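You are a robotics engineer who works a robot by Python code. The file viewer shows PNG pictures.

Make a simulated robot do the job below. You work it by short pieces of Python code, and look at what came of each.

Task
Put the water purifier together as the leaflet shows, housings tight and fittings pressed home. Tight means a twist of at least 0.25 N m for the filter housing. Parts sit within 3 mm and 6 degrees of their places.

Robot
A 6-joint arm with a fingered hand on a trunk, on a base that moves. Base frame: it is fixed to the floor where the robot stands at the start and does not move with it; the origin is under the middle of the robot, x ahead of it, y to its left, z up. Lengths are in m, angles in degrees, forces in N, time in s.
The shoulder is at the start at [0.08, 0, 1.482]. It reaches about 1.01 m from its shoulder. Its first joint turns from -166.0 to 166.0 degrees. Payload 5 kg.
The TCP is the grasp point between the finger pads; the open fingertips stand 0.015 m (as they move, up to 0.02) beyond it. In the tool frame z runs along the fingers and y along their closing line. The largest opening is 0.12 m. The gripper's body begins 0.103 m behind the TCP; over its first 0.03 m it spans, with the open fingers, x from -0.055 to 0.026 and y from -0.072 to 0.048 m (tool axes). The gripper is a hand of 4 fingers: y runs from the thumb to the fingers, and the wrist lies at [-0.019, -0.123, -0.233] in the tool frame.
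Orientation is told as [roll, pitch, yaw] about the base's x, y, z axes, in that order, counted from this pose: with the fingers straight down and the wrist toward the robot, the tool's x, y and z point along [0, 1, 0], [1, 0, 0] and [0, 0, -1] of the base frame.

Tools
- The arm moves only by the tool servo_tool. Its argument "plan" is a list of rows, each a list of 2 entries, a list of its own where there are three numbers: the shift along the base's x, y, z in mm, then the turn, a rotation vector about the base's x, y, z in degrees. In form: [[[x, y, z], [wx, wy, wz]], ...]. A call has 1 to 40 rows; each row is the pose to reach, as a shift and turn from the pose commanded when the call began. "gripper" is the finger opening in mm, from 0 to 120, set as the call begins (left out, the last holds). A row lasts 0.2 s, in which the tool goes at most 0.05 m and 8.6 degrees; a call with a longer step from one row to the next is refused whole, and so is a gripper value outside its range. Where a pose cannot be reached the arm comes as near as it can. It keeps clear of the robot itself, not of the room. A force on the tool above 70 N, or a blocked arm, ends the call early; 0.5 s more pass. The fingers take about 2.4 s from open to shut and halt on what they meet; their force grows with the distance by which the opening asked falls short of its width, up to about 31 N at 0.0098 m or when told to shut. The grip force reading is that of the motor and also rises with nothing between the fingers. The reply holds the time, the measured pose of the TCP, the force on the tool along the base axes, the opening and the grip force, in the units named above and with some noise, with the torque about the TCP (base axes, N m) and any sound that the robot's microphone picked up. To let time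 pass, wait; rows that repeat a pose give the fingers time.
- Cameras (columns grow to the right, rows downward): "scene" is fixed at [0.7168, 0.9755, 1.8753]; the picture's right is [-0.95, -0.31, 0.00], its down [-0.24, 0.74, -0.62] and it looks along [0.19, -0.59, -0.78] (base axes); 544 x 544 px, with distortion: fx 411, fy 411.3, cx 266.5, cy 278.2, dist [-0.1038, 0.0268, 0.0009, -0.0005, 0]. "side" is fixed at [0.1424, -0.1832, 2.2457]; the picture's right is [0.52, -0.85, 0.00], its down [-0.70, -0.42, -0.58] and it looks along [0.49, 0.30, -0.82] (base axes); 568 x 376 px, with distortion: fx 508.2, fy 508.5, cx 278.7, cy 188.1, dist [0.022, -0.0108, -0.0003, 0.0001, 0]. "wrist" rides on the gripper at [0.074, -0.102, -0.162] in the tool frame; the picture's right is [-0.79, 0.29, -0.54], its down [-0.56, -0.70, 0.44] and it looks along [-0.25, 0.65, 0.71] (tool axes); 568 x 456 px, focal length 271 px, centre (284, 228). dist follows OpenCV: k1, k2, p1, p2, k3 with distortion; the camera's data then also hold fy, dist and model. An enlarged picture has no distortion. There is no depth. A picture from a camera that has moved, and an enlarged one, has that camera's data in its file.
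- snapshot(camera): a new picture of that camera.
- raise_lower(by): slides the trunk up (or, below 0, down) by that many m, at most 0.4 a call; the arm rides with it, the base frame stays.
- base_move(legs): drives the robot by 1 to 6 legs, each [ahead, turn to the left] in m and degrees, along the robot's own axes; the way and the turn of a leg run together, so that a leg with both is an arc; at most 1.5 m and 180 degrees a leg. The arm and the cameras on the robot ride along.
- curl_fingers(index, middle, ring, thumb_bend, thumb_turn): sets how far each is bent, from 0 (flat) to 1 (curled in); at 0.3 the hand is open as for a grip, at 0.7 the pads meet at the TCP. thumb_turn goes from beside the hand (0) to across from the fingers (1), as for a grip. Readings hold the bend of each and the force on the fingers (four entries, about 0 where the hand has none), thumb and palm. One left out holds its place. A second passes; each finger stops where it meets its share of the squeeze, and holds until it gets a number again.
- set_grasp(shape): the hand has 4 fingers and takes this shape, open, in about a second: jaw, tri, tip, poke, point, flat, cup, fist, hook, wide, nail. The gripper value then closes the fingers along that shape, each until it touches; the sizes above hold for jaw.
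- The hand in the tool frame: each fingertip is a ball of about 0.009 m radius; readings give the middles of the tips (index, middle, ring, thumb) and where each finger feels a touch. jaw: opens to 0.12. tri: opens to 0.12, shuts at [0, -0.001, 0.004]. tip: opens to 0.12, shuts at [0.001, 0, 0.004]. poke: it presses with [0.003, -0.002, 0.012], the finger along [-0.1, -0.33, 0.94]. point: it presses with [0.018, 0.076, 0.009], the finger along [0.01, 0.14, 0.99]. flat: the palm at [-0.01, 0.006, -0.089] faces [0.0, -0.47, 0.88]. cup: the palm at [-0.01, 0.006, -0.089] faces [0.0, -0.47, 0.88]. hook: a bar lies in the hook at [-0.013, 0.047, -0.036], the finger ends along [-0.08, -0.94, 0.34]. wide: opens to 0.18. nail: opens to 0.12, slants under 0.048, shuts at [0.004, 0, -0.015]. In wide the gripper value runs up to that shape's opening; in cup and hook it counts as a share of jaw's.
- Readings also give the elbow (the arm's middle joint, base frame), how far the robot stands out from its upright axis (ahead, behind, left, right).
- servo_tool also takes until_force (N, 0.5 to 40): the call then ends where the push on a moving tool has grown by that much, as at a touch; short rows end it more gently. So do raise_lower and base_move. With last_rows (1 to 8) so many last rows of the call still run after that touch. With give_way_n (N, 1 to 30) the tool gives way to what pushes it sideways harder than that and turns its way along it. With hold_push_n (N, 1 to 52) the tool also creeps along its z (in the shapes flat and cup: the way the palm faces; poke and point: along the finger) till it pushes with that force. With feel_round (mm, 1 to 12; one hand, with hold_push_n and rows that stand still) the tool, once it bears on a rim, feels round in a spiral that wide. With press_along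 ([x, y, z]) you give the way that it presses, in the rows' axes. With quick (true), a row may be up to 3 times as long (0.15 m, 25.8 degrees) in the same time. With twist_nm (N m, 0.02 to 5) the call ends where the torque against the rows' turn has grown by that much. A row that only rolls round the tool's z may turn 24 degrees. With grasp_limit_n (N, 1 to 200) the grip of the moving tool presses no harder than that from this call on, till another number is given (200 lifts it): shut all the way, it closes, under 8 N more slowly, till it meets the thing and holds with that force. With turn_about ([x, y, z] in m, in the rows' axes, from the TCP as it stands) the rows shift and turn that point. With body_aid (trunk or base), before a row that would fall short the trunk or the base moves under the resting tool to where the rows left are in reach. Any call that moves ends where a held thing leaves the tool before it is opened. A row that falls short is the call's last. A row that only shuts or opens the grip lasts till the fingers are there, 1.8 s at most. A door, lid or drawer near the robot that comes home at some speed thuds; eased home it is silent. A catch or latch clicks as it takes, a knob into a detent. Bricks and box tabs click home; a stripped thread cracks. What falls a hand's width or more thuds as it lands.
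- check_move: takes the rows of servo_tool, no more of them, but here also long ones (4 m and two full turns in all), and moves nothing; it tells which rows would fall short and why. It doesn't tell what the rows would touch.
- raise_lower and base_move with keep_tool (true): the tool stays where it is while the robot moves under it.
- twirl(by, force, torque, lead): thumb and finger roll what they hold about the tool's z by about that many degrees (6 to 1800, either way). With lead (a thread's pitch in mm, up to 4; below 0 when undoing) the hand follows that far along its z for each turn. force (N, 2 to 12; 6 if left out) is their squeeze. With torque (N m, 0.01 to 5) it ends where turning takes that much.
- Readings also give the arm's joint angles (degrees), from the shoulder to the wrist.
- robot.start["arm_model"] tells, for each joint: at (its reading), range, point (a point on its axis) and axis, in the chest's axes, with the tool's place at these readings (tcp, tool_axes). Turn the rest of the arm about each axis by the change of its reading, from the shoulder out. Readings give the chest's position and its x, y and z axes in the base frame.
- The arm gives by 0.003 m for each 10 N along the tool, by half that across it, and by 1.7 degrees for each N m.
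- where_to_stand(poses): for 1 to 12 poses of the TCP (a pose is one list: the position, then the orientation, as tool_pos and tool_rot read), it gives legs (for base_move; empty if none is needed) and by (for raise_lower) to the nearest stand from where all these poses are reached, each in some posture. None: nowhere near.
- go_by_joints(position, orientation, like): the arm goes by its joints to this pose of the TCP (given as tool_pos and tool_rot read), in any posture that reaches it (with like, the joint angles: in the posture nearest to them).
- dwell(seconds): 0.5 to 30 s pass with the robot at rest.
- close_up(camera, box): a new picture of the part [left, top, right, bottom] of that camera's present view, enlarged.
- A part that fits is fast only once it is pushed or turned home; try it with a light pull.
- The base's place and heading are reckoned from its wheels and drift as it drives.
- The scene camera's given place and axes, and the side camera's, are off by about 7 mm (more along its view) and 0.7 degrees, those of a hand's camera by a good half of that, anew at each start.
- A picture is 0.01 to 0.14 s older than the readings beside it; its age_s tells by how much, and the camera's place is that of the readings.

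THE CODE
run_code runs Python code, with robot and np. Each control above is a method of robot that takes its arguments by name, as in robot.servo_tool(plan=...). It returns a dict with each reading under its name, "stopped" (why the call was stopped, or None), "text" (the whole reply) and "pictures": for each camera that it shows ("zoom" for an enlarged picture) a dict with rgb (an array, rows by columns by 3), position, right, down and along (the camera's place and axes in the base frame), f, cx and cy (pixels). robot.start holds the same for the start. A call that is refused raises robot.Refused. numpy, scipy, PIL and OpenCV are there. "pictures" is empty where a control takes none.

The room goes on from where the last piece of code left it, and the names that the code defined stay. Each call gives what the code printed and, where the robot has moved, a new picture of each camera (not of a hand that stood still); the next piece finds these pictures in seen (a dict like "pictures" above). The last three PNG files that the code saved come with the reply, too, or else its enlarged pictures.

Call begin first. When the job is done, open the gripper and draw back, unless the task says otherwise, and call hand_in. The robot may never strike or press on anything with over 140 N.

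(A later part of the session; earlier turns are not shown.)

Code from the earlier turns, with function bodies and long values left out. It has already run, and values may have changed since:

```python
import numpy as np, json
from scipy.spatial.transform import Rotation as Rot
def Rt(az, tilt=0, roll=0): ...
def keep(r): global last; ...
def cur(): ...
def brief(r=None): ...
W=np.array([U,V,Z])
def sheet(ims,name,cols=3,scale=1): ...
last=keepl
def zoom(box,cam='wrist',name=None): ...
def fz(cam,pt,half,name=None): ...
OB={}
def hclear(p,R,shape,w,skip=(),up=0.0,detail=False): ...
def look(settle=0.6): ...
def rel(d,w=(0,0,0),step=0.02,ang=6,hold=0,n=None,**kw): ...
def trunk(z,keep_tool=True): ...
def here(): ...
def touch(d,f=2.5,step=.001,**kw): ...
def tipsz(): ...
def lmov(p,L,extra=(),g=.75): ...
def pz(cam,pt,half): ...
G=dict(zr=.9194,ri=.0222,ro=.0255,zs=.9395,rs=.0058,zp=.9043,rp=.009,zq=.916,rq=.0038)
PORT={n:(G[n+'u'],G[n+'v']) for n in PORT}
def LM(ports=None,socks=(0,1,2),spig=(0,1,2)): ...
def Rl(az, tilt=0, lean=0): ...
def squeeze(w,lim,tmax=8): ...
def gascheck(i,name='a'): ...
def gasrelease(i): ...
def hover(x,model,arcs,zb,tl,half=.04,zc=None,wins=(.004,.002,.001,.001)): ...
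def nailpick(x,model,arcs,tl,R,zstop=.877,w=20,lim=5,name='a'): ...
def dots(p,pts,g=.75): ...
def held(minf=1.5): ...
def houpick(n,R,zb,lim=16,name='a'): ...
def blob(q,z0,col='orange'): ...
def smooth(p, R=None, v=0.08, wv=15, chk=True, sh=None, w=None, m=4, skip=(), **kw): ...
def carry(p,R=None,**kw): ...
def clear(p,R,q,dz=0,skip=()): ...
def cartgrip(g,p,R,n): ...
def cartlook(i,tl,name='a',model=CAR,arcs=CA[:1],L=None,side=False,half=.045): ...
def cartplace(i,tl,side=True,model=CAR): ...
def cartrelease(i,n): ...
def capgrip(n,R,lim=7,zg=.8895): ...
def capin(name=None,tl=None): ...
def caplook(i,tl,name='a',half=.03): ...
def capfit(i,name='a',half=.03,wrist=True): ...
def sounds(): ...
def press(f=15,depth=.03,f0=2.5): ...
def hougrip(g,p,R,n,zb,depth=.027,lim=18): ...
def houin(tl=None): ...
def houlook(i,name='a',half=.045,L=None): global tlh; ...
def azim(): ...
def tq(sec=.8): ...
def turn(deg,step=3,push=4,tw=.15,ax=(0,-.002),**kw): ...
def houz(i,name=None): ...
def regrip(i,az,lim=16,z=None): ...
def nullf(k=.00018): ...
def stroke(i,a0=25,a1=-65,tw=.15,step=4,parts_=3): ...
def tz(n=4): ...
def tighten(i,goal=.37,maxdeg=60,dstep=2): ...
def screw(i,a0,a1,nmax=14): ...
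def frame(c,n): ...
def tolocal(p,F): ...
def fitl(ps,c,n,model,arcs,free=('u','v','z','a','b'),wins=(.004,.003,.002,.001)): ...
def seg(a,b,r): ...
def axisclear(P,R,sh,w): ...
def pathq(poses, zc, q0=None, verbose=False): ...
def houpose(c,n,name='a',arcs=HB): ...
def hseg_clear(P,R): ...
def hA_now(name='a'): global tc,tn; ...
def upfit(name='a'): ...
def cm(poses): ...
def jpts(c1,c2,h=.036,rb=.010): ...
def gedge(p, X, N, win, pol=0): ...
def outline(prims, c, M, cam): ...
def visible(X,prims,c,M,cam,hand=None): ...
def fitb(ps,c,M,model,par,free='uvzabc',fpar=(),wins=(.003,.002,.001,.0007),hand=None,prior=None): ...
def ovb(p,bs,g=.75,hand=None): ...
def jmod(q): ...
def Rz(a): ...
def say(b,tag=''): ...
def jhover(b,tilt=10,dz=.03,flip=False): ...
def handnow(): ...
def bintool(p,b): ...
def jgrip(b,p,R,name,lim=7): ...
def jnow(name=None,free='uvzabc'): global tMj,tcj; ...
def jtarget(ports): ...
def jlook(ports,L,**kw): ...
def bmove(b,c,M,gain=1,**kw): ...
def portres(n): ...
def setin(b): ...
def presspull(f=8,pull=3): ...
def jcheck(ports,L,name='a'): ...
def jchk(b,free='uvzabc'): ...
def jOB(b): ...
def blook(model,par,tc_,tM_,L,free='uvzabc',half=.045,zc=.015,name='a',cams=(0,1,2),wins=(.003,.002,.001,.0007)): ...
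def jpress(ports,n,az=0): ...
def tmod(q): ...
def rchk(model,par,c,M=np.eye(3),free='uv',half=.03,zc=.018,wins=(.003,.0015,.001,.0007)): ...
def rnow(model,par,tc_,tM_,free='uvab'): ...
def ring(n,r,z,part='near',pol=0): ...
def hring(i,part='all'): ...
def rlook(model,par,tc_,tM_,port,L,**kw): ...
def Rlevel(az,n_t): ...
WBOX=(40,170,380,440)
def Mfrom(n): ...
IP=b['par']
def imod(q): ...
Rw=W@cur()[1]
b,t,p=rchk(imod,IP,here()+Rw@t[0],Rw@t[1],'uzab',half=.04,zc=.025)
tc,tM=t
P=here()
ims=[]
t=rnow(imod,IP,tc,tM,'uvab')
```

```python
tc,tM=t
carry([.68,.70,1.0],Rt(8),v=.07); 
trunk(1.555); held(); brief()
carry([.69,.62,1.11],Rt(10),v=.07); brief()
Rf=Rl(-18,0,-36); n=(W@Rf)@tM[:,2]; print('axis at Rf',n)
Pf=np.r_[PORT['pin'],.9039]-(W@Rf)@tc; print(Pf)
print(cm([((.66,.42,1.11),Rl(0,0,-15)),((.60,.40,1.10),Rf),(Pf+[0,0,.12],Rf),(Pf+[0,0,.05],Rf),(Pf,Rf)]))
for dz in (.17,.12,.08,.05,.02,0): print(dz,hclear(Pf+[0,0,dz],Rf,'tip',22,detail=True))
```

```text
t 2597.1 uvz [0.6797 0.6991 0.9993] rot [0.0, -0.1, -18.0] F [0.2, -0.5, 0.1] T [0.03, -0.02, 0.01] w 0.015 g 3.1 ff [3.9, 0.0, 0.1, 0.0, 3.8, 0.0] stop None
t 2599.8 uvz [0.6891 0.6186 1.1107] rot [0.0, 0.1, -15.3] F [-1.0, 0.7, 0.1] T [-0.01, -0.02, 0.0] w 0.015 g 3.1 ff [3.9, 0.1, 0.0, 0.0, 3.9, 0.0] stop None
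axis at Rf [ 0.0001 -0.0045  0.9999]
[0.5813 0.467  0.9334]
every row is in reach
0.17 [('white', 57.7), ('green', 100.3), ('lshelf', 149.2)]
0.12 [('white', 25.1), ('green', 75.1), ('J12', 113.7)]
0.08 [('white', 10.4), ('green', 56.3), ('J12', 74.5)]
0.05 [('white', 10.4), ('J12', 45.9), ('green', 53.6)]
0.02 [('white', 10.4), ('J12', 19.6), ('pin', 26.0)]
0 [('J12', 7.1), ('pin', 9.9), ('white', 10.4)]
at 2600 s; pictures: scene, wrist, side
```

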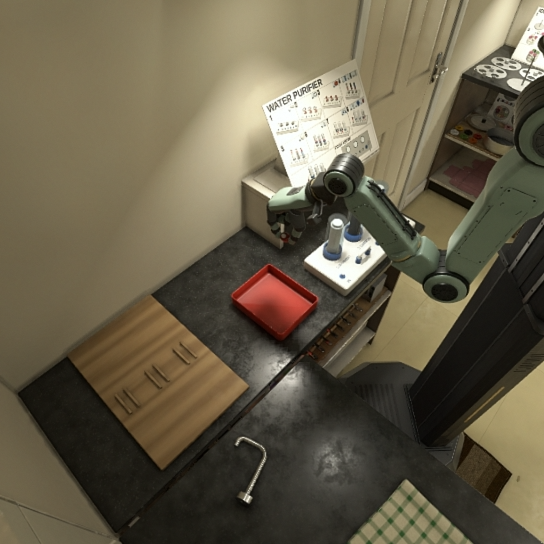

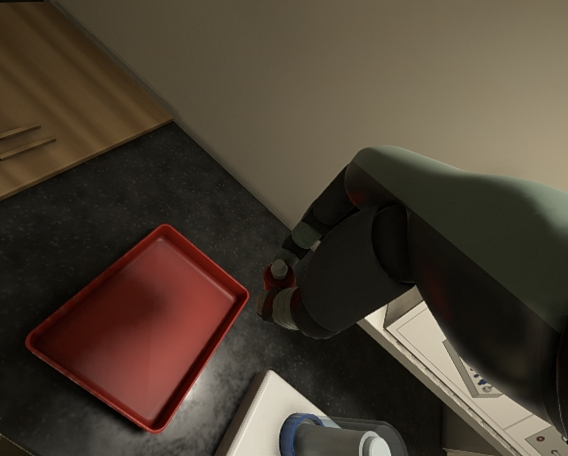

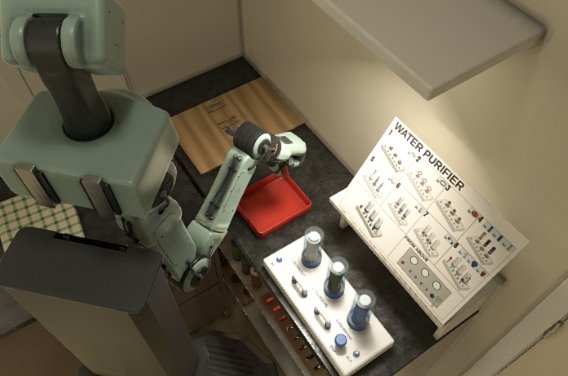

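```python
carry([.66,.42,1.12],Rl(0,0,-15),v=.07,sh='tip',w=22,m=10); 
carry([.60,.41,1.11],Rf,v=.06,wv=12,sh='tip',w=22,m=8); brief()
carry(Pf+[0,0,.15],Rf,v=.05,sh='tip',w=22,m=8); brief()
carry(Pf+[0,0,.06],Rf,v=.04,sh='tip',w=22,m=8,until_force=4); brief(); print(last['elbow'],last['joint angles'])
print(WBOX)
```

```text
t 2606.4 uvz [0.6005 0.4087 1.1102] rot [36.0, -0.2, -43.7] F [-0.4, 0.1, -0.6] T [-0.01, 0.01, 0.0] w 0.015 g 3.3 ff [3.9, 0.0, 0.1, 0.1, 3.9, 0.0] stop None
t 2608.7 uvz [0.5804 0.4649 1.0845] rot [36.1, 0.2, -43.7] F [0.8, -0.9, 0.7] T [0.01, 0.01, 0.03] w 0.0147 g 3.2 ff [3.7, 0.0, 0.0, 0.0, 3.8, 0.0] stop None
t 2613.0 uvz [0.5819 0.4701 0.9925] rot [36.0, -0.1, -43.6] F [0.9, 1.1, -0.9] T [-0.02, 0.01, -0.02] w 0.0144 g 3.0 ff [4.0, 0.0, 0.0, 0.0, 4.0, 0.1] stop None
[0.3769, 0.4496, 1.1801] [82.3, -29.8, 0.0, 124.4, 43.5, -68.8, -13.6]
(40, 170, 380, 440)
at 2613 s; pictures: scene, wrist, side
```

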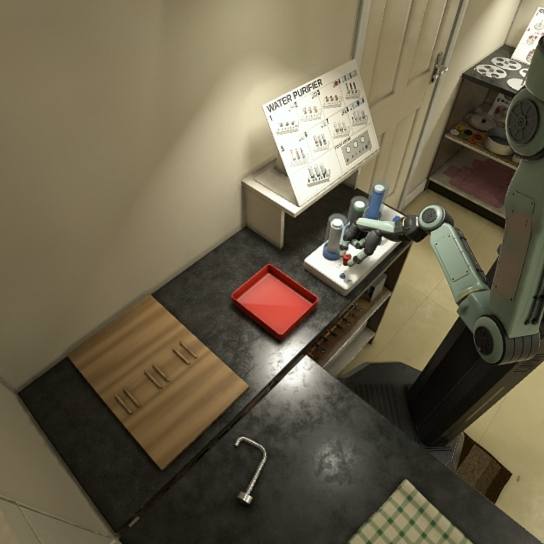

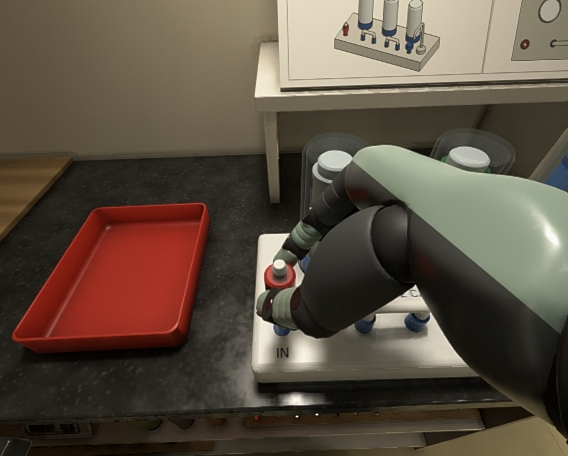

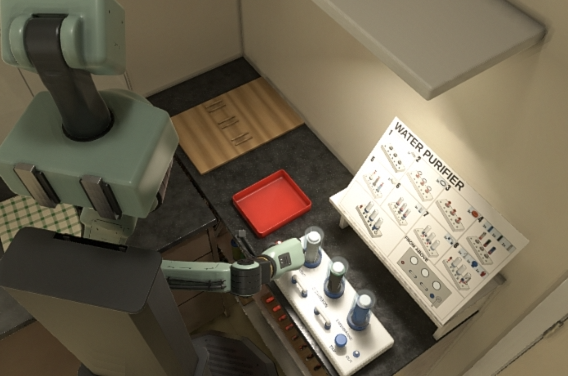

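```python
print(PORT, G)
rel([0,0,.02],step=.005); 
p=look(); z=zoom([230,240,450,416]); 
L=[ring('pin',G['rp'],G['zp'],'near',0),ring('pin',G['rp'],.903,'near',0)]+[ring(n,G['rp'],G['zp'],'near',0) for n in PORT if n not in('pin','pout','ptap')][:2]
s=pz('scene',np.r_[PORT['pin'],.945],.065)
sheet([lmov(z,L,[]),lmov(s,L,[])],'a',2,1.3); brief()
```

```text
{'pin': (np.float64(0.5808208298546533), np.float64(0.4711235218463694)), 'j1': (np.float64(0.5812414614600121), np.float64(0.39113921093937853)), 'j2': (np.float64(0.581501786591227), np.float64(0.34124277154031174)), 'j3': (np.float64(0.5817935097696316), np.float64(0.2813249290377668)), 'j4': (np.float64(0.5820467479665027), np.float64(0.23133581566017164)), 'ptap': (np.float64(0.5823134603612773), np.float64(0.17635363572290166)), 'pout': (np.float64(0.6025916397275883), np.float64(0.13150502980647746))} {'zr': np.float64(0.9187628830364183), 'ri': np.float64(0.020391147079516916), 'ro': 0.0255, 'zs': np.float64(0.9375988956465898), 'rs': np.float64(0.00588265551942323), 'zp': np.float64(0.9038628129812526), 'rp': np.float64(0.009189129734426708), 'zq': np.float64(0.9161129868017202), 'rq': np.float64(0.003909757500483286), 's1u': np.float64(0.6611404318348401), 's1v': np.float64(0.4216825490925233), 's1x': np.float64(-2.6287139511505346e-05), 's1y': np.float64(0.0001197915742313824), 's2u': np.float64(0.6617134882418659), 's2v': np.float64(0.3117117224644186), 's2x': np.float64(1.2836332110706253e-05), 's2y': np.float64(0.00011607840227410363), 's3u': np.float64(0.6623045761944208), 's3v': np.float64(0.20186897330315073), 's3x': np.float64(2.203994147322827e-05), 's3y': np.float64(0.00014711345925916112), 'pinu': np.float64(0.5808208298546533), 'pinv': np.float64(0.4711235218463694), 'pinx': np.float64(5.9041300674194424e-05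), 'piny': np.float64(-4.973997231964085e-05), 'j1u': np.float64(0.5812414614600121), 'j1v': np.float64(0.39113921093937853), 'j1x': np.float64(7.670445164300158e-05), 'j1y': np.float64(3.773895006437259e-05), 'j2u': np.float64(0.581501786591227), 'j2v': np.float64(0.34124277154031174), 'j2x': np.float64(0.00010181523728743035), 'j2y': np.float64(6.33536287434902e-05), 'j3u': np.float64(0.5817935097696316), 'j3v': np.float64(0.2813249290377668), 'j3x': np.float64(7.954547763910688e-05), 'j3y': np.float64(5.283066815214788e-05), 'j4u': np.float64(0.5820467479665027), 'j4v': np.float64(0.23133581566017164), 'j4x': np.float64(7.373828546866717e-05), 'j4y': np.float64(0.00010541986143880473), 'ptapu': np.float64(0.5823134603612773), 'ptapv': np.float64(0.17635363572290166), 'ptapx': np.float64(3.795616113208796e-05), 'ptapy': np.float64(0.00016102221634749778), 'poutu': np.float64(0.6025916397275883), 'poutv': np.float64(0.13150502980647746), 'poutx': np.float64(-4.2396330838913684e-05), 'pouty': np.float64(0.00013112769193163325)}
t 2614.8 uvz [0.5816 0.4687 1.014 ] rot [36.0, -0.1, -43.7] F [-0.5, 0.3, -0.6] T [0.0, -0.02, 0.04] w 0.017 g 3.0 ff [3.6, 0.0, 0.0, 0.1, 3.6, 0.0] stop None
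at 2615 s; pictures: scene, wrist, side, a.png
```

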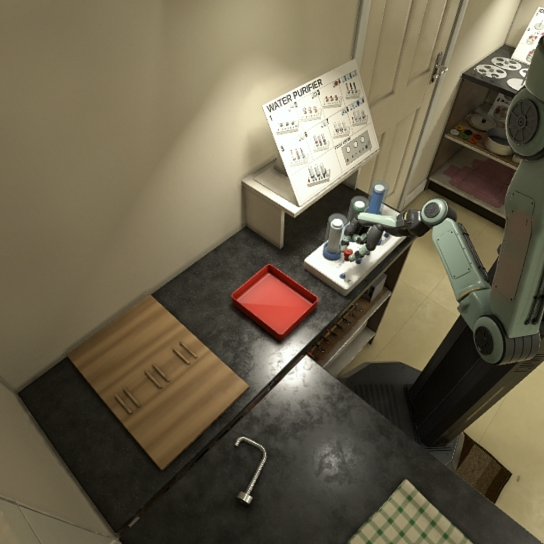

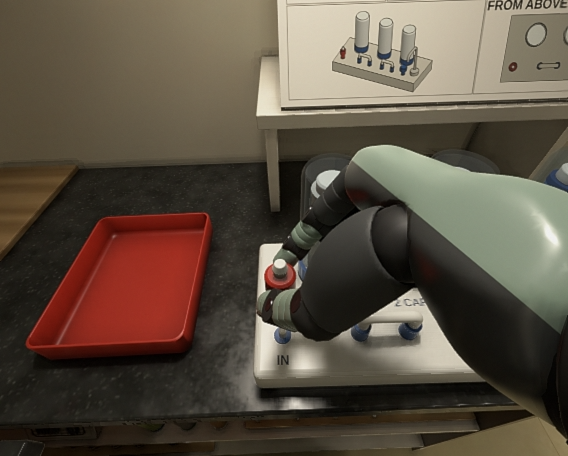

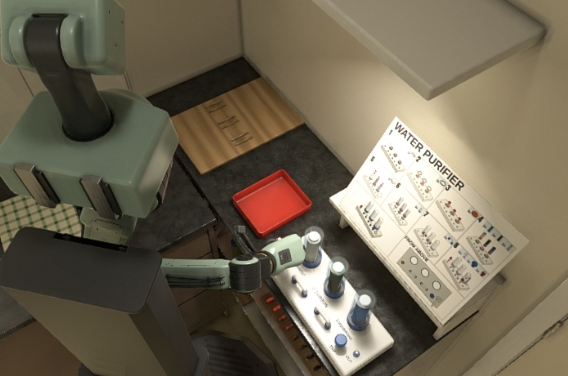

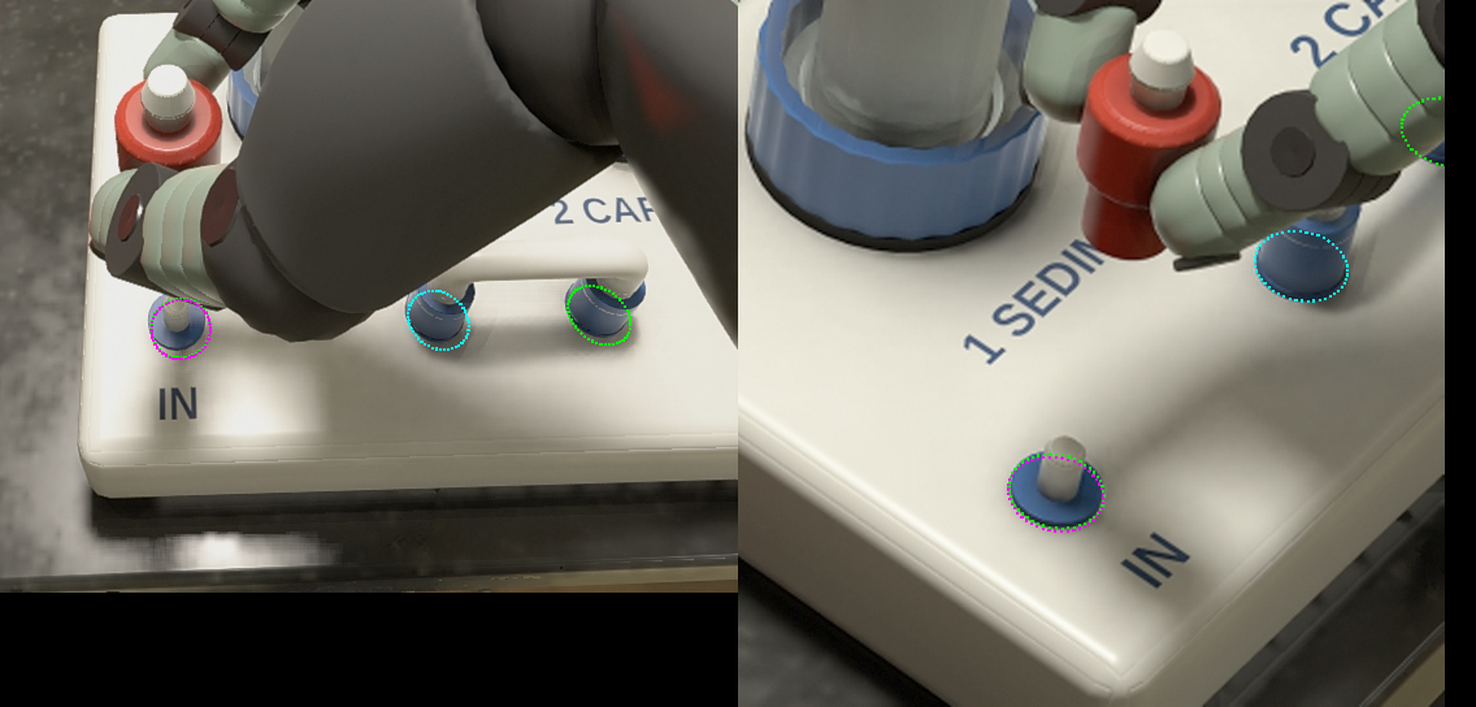

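```python
print(last['touch'],tipsz())
WBOX=(230,240,450,416)
L=[ring('pin',G['rp'],.9035,'near',0),ring('j1',G['rp'],.9035,'near',0),ring('j2',G['rp'],.9035,'near',0)]
b=blook(imod,IP,tc,tM,L,free='uvzab',half=.032,zc=.025,cams=(0,1)); say(b); print('foot off mm',((b['c'][:2]-PORT['pin'])*1000).round(2),'z',round(b['c'][2],4))
t=setin(b); print((t[0]*1000).round(1),t[1][:,2]); brief(); print(last['touch'],tipsz())
```

```text
[[-0.0005, 0.0097, 0.0034], None, None, [0.0007, -0.0139, 0.0025]] [[0.1, 16.8, 5.8], [-0.1, -22.3, 2.8]]
align mm [-1.78 -1.36 -2.  ] deg [-0.    0.    0.04] err 0.11 41
 c [0.5799 0.4703 0.9828] yaw 160.4 up tilt [ 1.5 -0.6] err 0.19 217
foot off mm [-0.93 -0.81] z 0.9828
[-14.3  -1.1  25.7] [ 0.586   0.0315 -0.8096]
t 2615.4 uvz [0.5817 0.4687 1.014 ] rot [36.0, -0.1, -43.7] F [0.8, 0.3, -0.5] T [0.02, 0.0, 0.01] w 0.017 g 2.8 ff [3.6, 0.0, 0.0, 0.1, 3.6, 0.0] stop None
[[0.0002, 0.0103, 0.003], None, None, [0.0004, -0.0133, 0.003]] [[0.1, 16.8, 5.8], [-0.1, -22.3, 2.8]]
at 2615 s; pictures: scene, wrist, side, a.png
```

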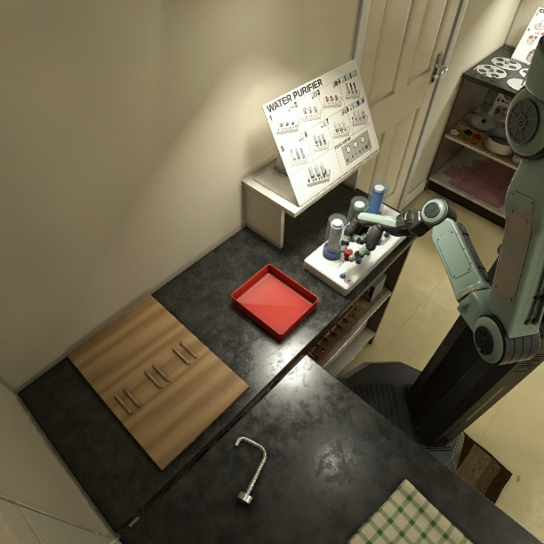

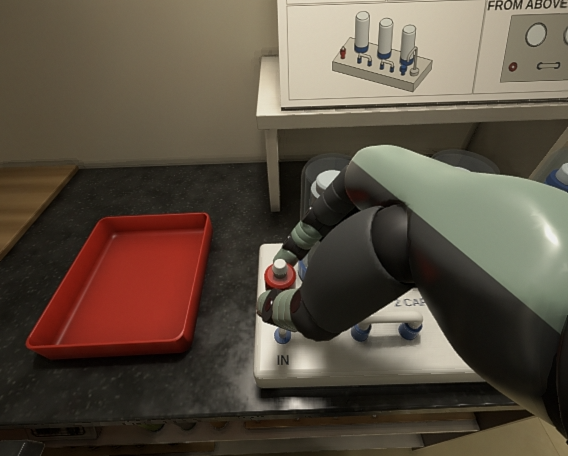

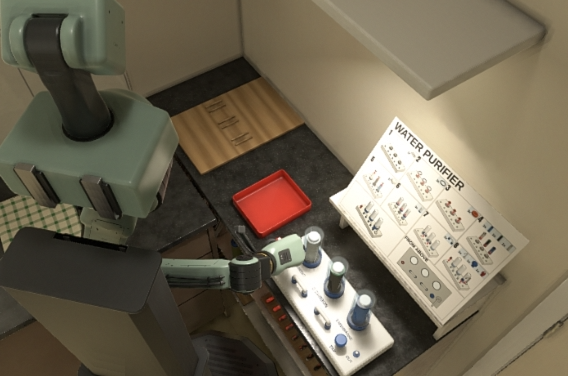

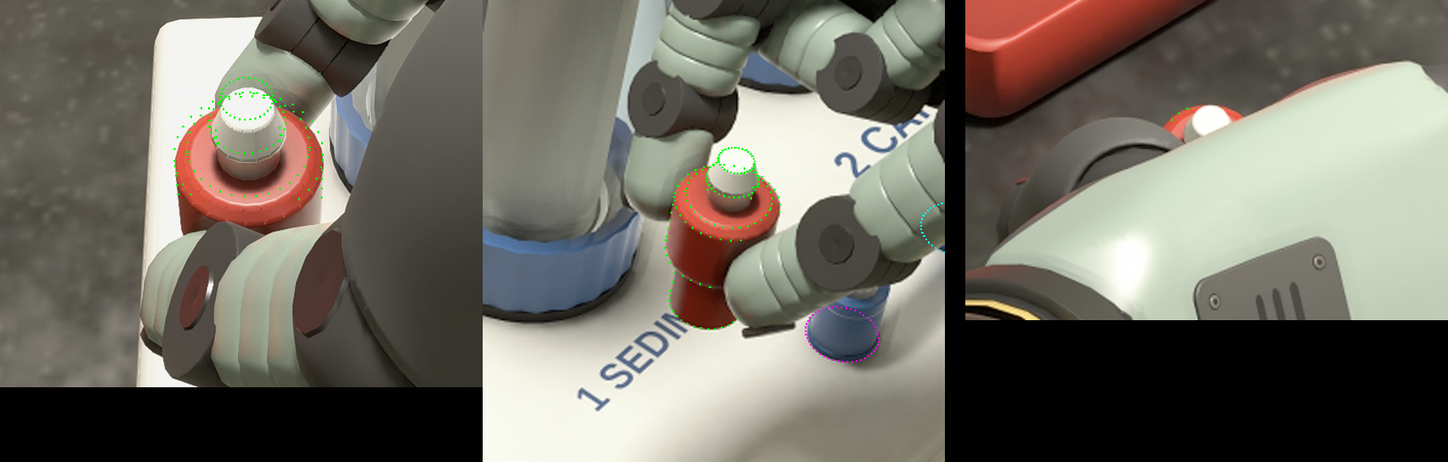

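```python
rel([0,0,-.05],step=.004,until_force=3); held(); brief(); print(last['touch'],tipsz())
L=[ring('j1',G['rp'],.9035,'near',0),ring('j2',G['rp'],.9035,'near',0)]
b=blook(imod,IP,tc,tM,L,free='uvzab',half=.032,zc=.025,cams=(0,1,2),wins=(.004,.003,.003,.002,.001,.0007)); say(b); print('foot off mm',((b['c'][:2]-PORT['pin'])*1000).round(2),'z',round(b['c'][2],4))
t=setin(b); print((t[0]*1000).round(1),t[1][:,2])
for cams in [(0,1),(1,2),(0,2)]:
    b2=fitb([b['ps'][k] for k in cams],b['c'],b['M'],imod,IP,'uvzab',hand=b['hd'],wins=(.002,.001,.0007)); print(cams,((b2['c'][:2]-PORT['pin'])*1000).round(2),round(b2['c'][2],4),np.degrees(b2['M'][:2,2]).round(1),b2['err'],b2['n'])
```

```text
t 2618.3 uvz [0.582  0.4697 0.9624] rot [36.1, -0.1, -43.7] F [0.4, -1.3, 0.5] T [0.04, -0.03, 0.0] w 0.017 g 3.7 ff [3.6, 0.0, 0.1, 0.0, 3.7, 0.0] stop None
[[0.0001, 0.01, 0.004], None, None, [-0.0001, -0.0144, 0.0039]] [[0.1, 16.8, 5.8], [-0.1, -22.3, 2.8]]
align mm [-0.34 -2.41 -0.72] deg [-0.    0.    0.03] err 0.08 24
 c [0.5799 0.4703 0.9318] yaw 160.4 up tilt [ 1.8 -0.8] err 0.19 246
foot off mm [-0.97 -0.79] z 0.9318
[-14.6  -1.9  25.7] [ 0.585   0.0354 -0.8103]
(0, 1) [-0.93 -0.86] 0.9317 [ 1.7 -0.7] 0.19628860164513515 239
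(1, 2) [-1.26 -0.33] 0.9325 [ 1.9 -0.7] 0.14360215857776779 160
(0, 2) [ 0.96 -0.71] 0.9329 [-2.9 -0.9] 0.15078493404130852 136
at 2619 s; pictures: scene, wrist, side, a.png
```

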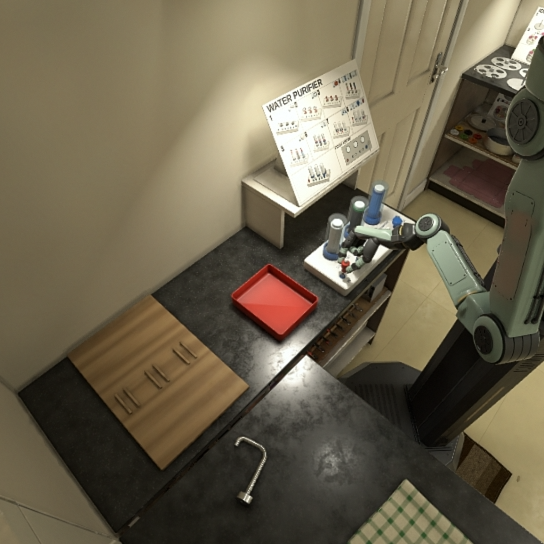

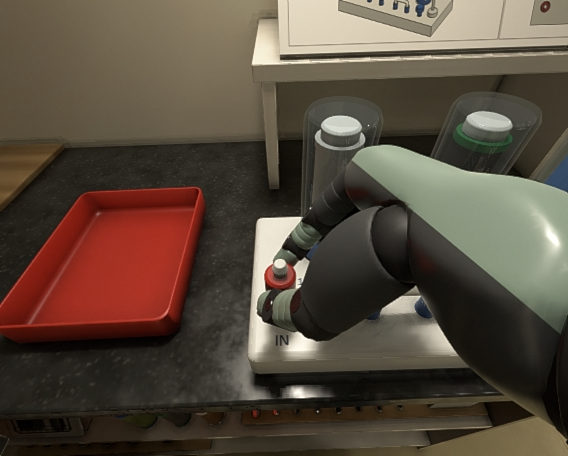

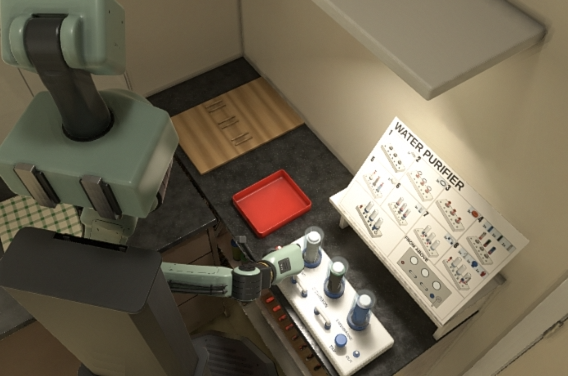

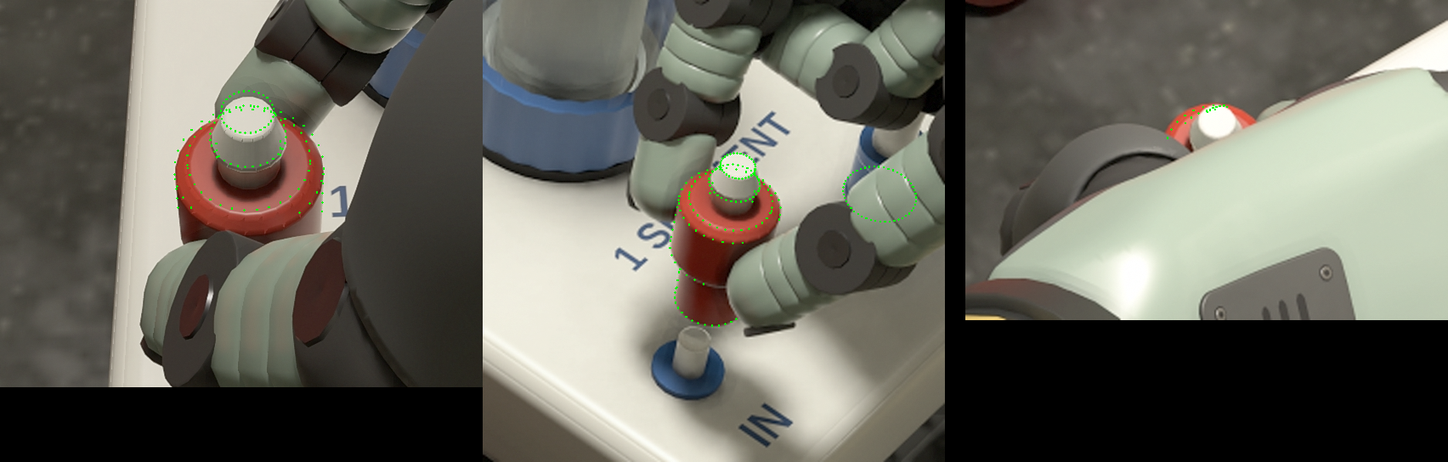

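```python
b2=fitb(b['ps'][1:],b['c'],b['M'],imod,IP,'uvzab',hand=b['hd'],wins=(.002,.001,.0007)); b2['P']=b['P']; b2['Rw']=b['Rw']
tc,tM=setin(b2)
def upright(M):
    n=M[:,2]; w=np.cross(n,[0,0,1.]); return Rot.from_rotvec(w/np.linalg.norm(w)*np.arcsin(np.linalg.norm(w))).as_matrix()@M
bmove(b2,np.r_[PORT['pin'],.9195],upright(b2['M']),gain=.7,until_force=2.5); held(); keep(robot.dwell(seconds=.6)); brief()
Rw=W@cur()[1]; c0=here()+Rw@tc+[-.001,-.002,-.001]; hd=handnow()
ps=[pz('scene',c0+[0,0,.02],.035),pz('side',c0+[0,0,.045],.025)]
b=fitb(ps,c0,Rw@tM,imod,IP,'uvzab',hand=hd); say(b); print(((b['c'][:2]-PORT['pin'])*1000).round(2))
L=LM(['pin'],(),())
ims=[]
for q in ps:
    q2=dict(q); q2['rgb']=lmov(q,L,[]); ims.append(ovb(q2,[b],1,hand=None))
sheet(ims,'a',2,1.3)
```

```text
move [  0.6   0.6 -13. ] [-0.5 -1.3  0. ]
t 2620.7 uvz [0.5813 0.4698 0.9497] rot [36.0, -1.3, -43.7] F [-0.5, 0.6, 0.0] T [-0.03, -0.02, -0.03] w 0.0186 g 2.8 ff [4.1, 0.0, 0.0, 0.0, 4.2, 0.1] stop None
 c [0.5804 0.4712 0.9194] yaw 160.4 up tilt [-1.3 -0.3] err 0.16 167
[-0.45  0.03]
at 2621 s; pictures: scene, wrist, side, a.png
```

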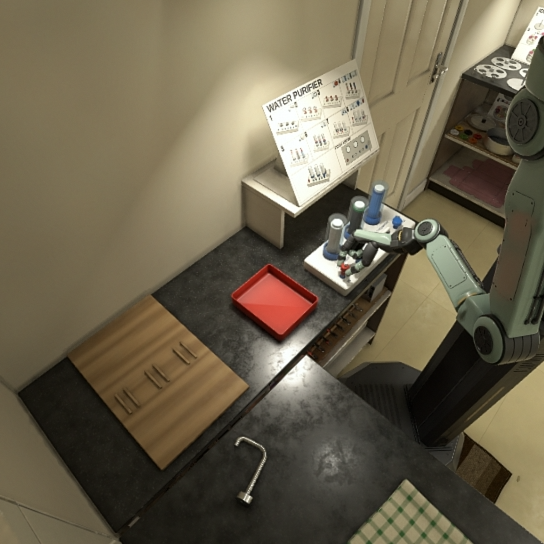

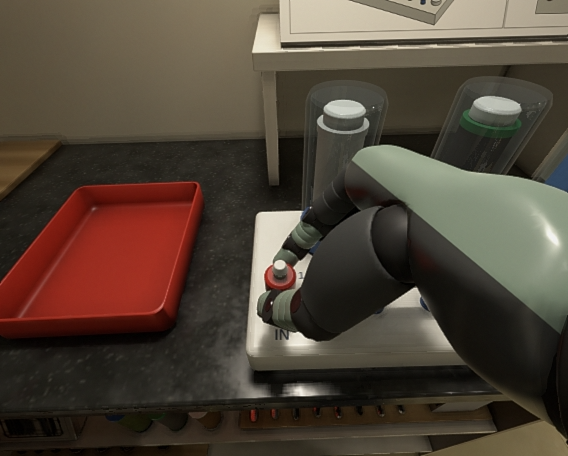

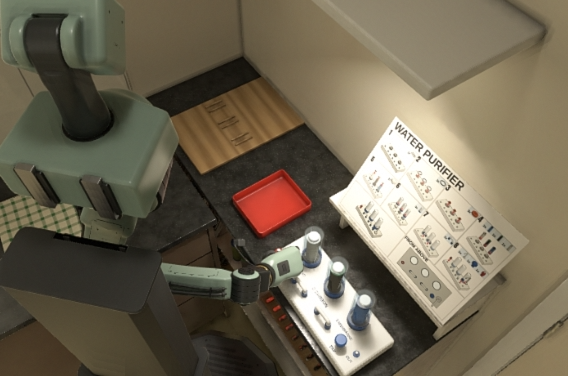

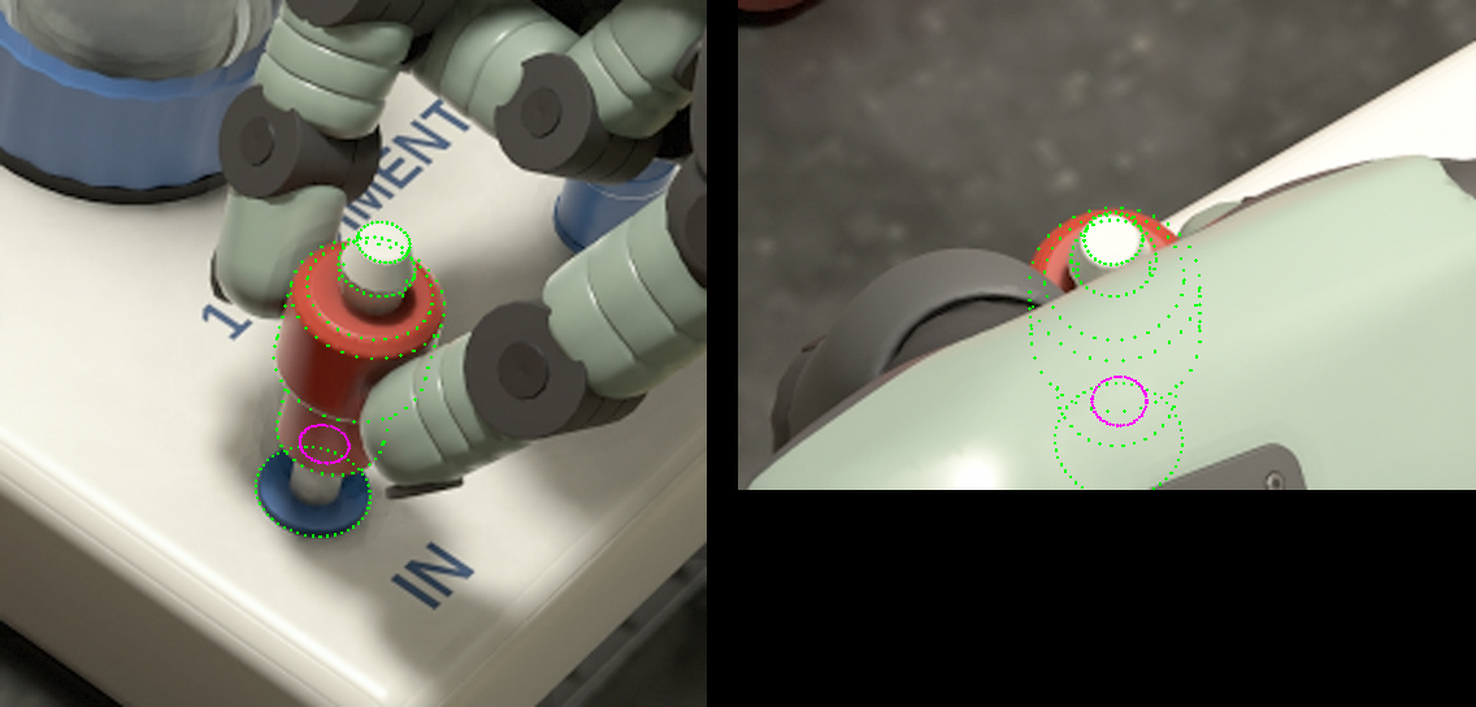

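```python
z0=here()[2]
r=touch([.0003,0,-.009],f=2,step=.001); brief(); print(sounds())
keep(robot.dwell(seconds=.5)); print(last['mean force'],last['touch'])
def ichk():
    global b
    Rw=W@cur()[1]; c0=b['c'].copy(); c0[2]+=here()[2]-b.get('hz',z0); hd=handnow()
    ps=[pz('scene',c0+[0,0,.02],.035),pz('side',c0+[0,0,.045],.025)]
    b=fitb(ps,c0,b['M'],imod,IP,'uvzab',hand=hd); b['hz']=here()[2]; say(b); print(((b['c'][:2]-PORT['pin'])*1000).round(2))
    sheet([ovb(q,[b],1,hand=None) for q in ps],'a',2,1.3)
ichk()
```

```text
t 2623.0 uvz [0.5814 0.4706 0.9406] rot [36.1, -1.2, -43.6] F [0.4, 0.0, -0.4] T [-0.03, -0.01, 0.02] w 0.0186 g 3.6 ff [4.1, 0.1, 0.0, 0.0, 4.2, 0.0] stop None
[]
[-0.23, 0.07, 0.04] [[0.0001, 0.0097, 0.0034], None, None, [-0.0011, -0.0138, 0.003]]
 c [0.5809 0.4708 0.9103] yaw 160.4 up tilt [-1.3 -0.5] err 0.11 165
[ 0.09 -0.34]
at 2624 s; pictures: scene, wrist, side, a.png
```

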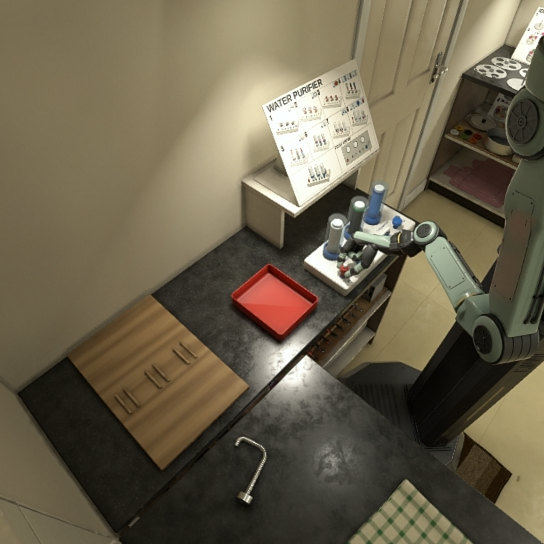

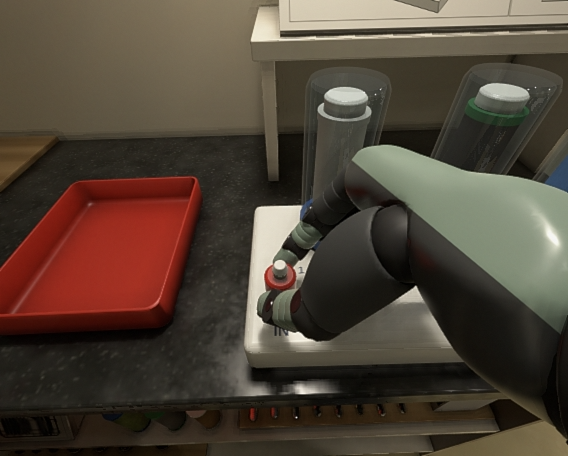

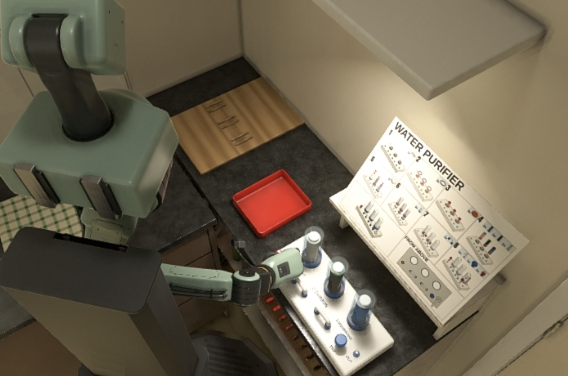

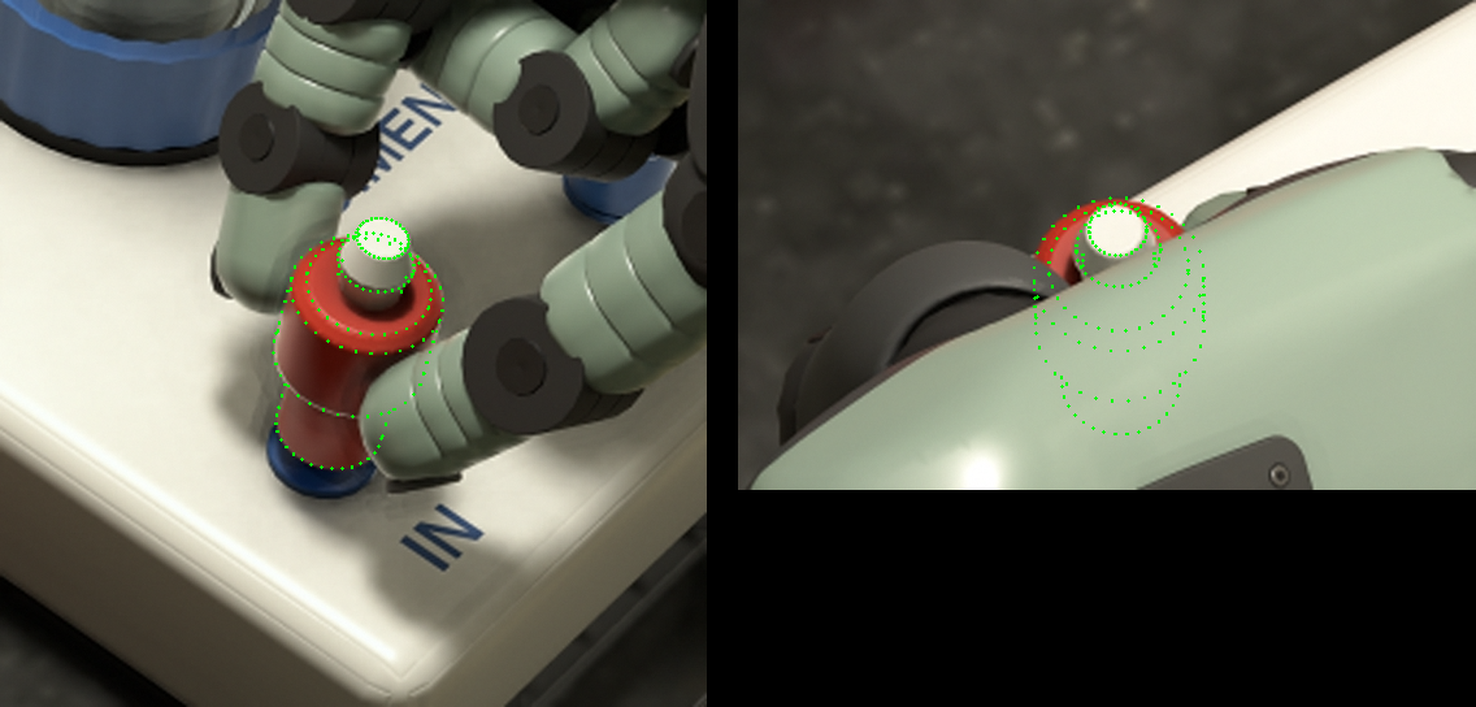

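```python
r=touch([0,0,-.009],f=4,step=.0007); brief(); print(sounds())
keep(robot.dwell(seconds=.5)); print(last['mean force'],last['touch'],sounds())
ichk()
```

```text
t 2626.5 uvz [0.5816 0.4696 0.9357] rot [36.1, -1.1, -43.7] F [0.7, 0.8, 2.5] T [0.02, -0.05, 0.04] w 0.0162 g 5.5 ff [6.8, 0.0, 0.0, 0.0, 6.4, 0.0] stop stopped in row 12: the force on the tool changed by as much as was asked; the commanded pose now lies on the row's line, as far along as the tool got
['heard: snap']
[0.97, 0.77, 2.43] [[-0.0007, 0.0104, 0.0047], None, None, [-0.0004, -0.0128, 0.0029]] []
 c [0.581  0.471  0.9052] yaw 160.4 up tilt [0.2 0. ] err 0.14 183
[ 0.19 -0.13]
at 2627 s; pictures: scene, wrist, side, a.png
```

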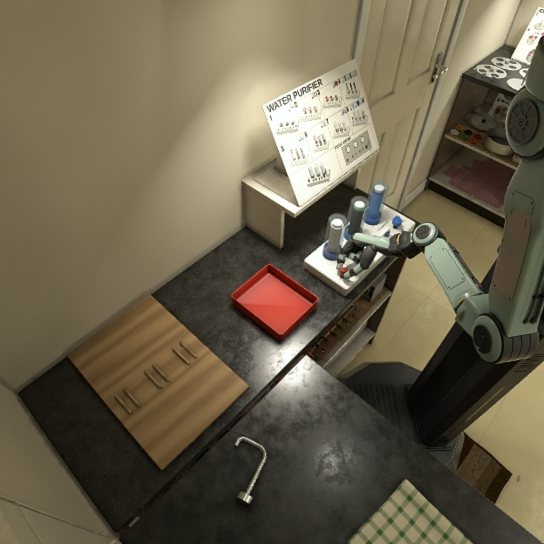

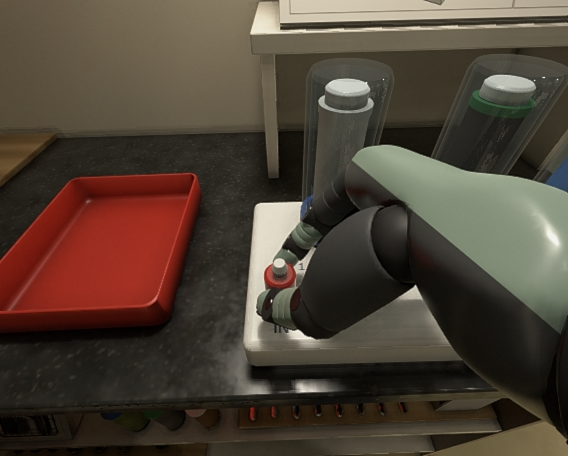

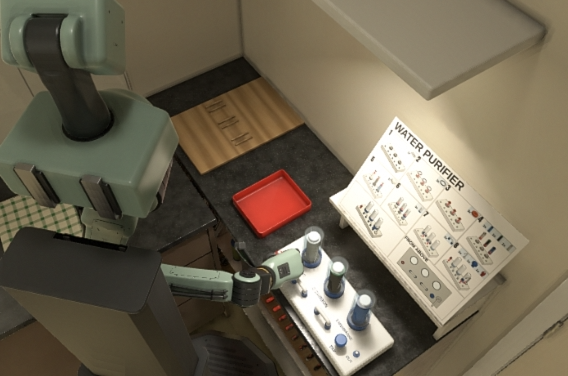

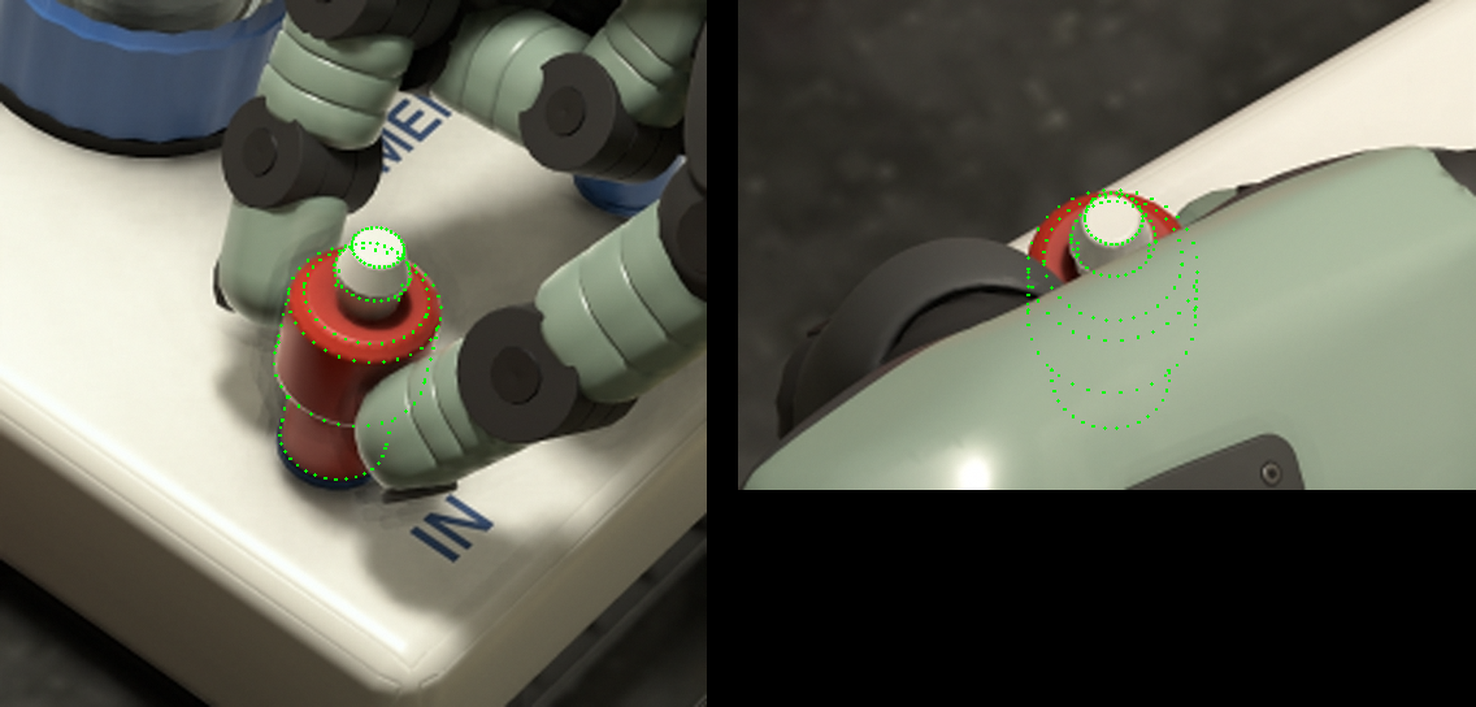

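```python
r=touch([0,0,-.003],f=4,step=.0005); keep(robot.dwell(seconds=.5)); print(here().round(4),last['mean force'],last['finger forces'],sounds())
ichk()
rel([0,0,.0015],step=.0005); keep(robot.dwell(seconds=.5)); print(here().round(4),last['mean force'])
r=touch([0,0,.003],f=2,step=.0005); keep(robot.dwell(seconds=.5)); print(here().round(4),last['mean force'],last['finger forces'],sounds())
ichk()
```

```text
[0.5815 0.4697 0.9355] [0.98, 0.46, 3.03] [8.0, 0.1, 0.0, 0.1, 7.5, 0.1] []
 c [0.5811 0.4709 0.9052] yaw 160.4 up tilt [0.1 0.1] err 0.14 186
[ 0.25 -0.19]
[0.582  0.4697 0.9357] [0.18, 0.08, -0.66]
[0.5818 0.47   0.9356] [0.54, 0.19, -2.05] [3.8, 0.0, 0.0, 0.0, 3.7, 0.1] []
 c [0.581  0.471  0.9052] yaw 160.4 up tilt [0.2 0. ] err 0.15 182
[ 0.2  -0.14]
at 2633 s; pictures: scene, wrist, side, a.png
```

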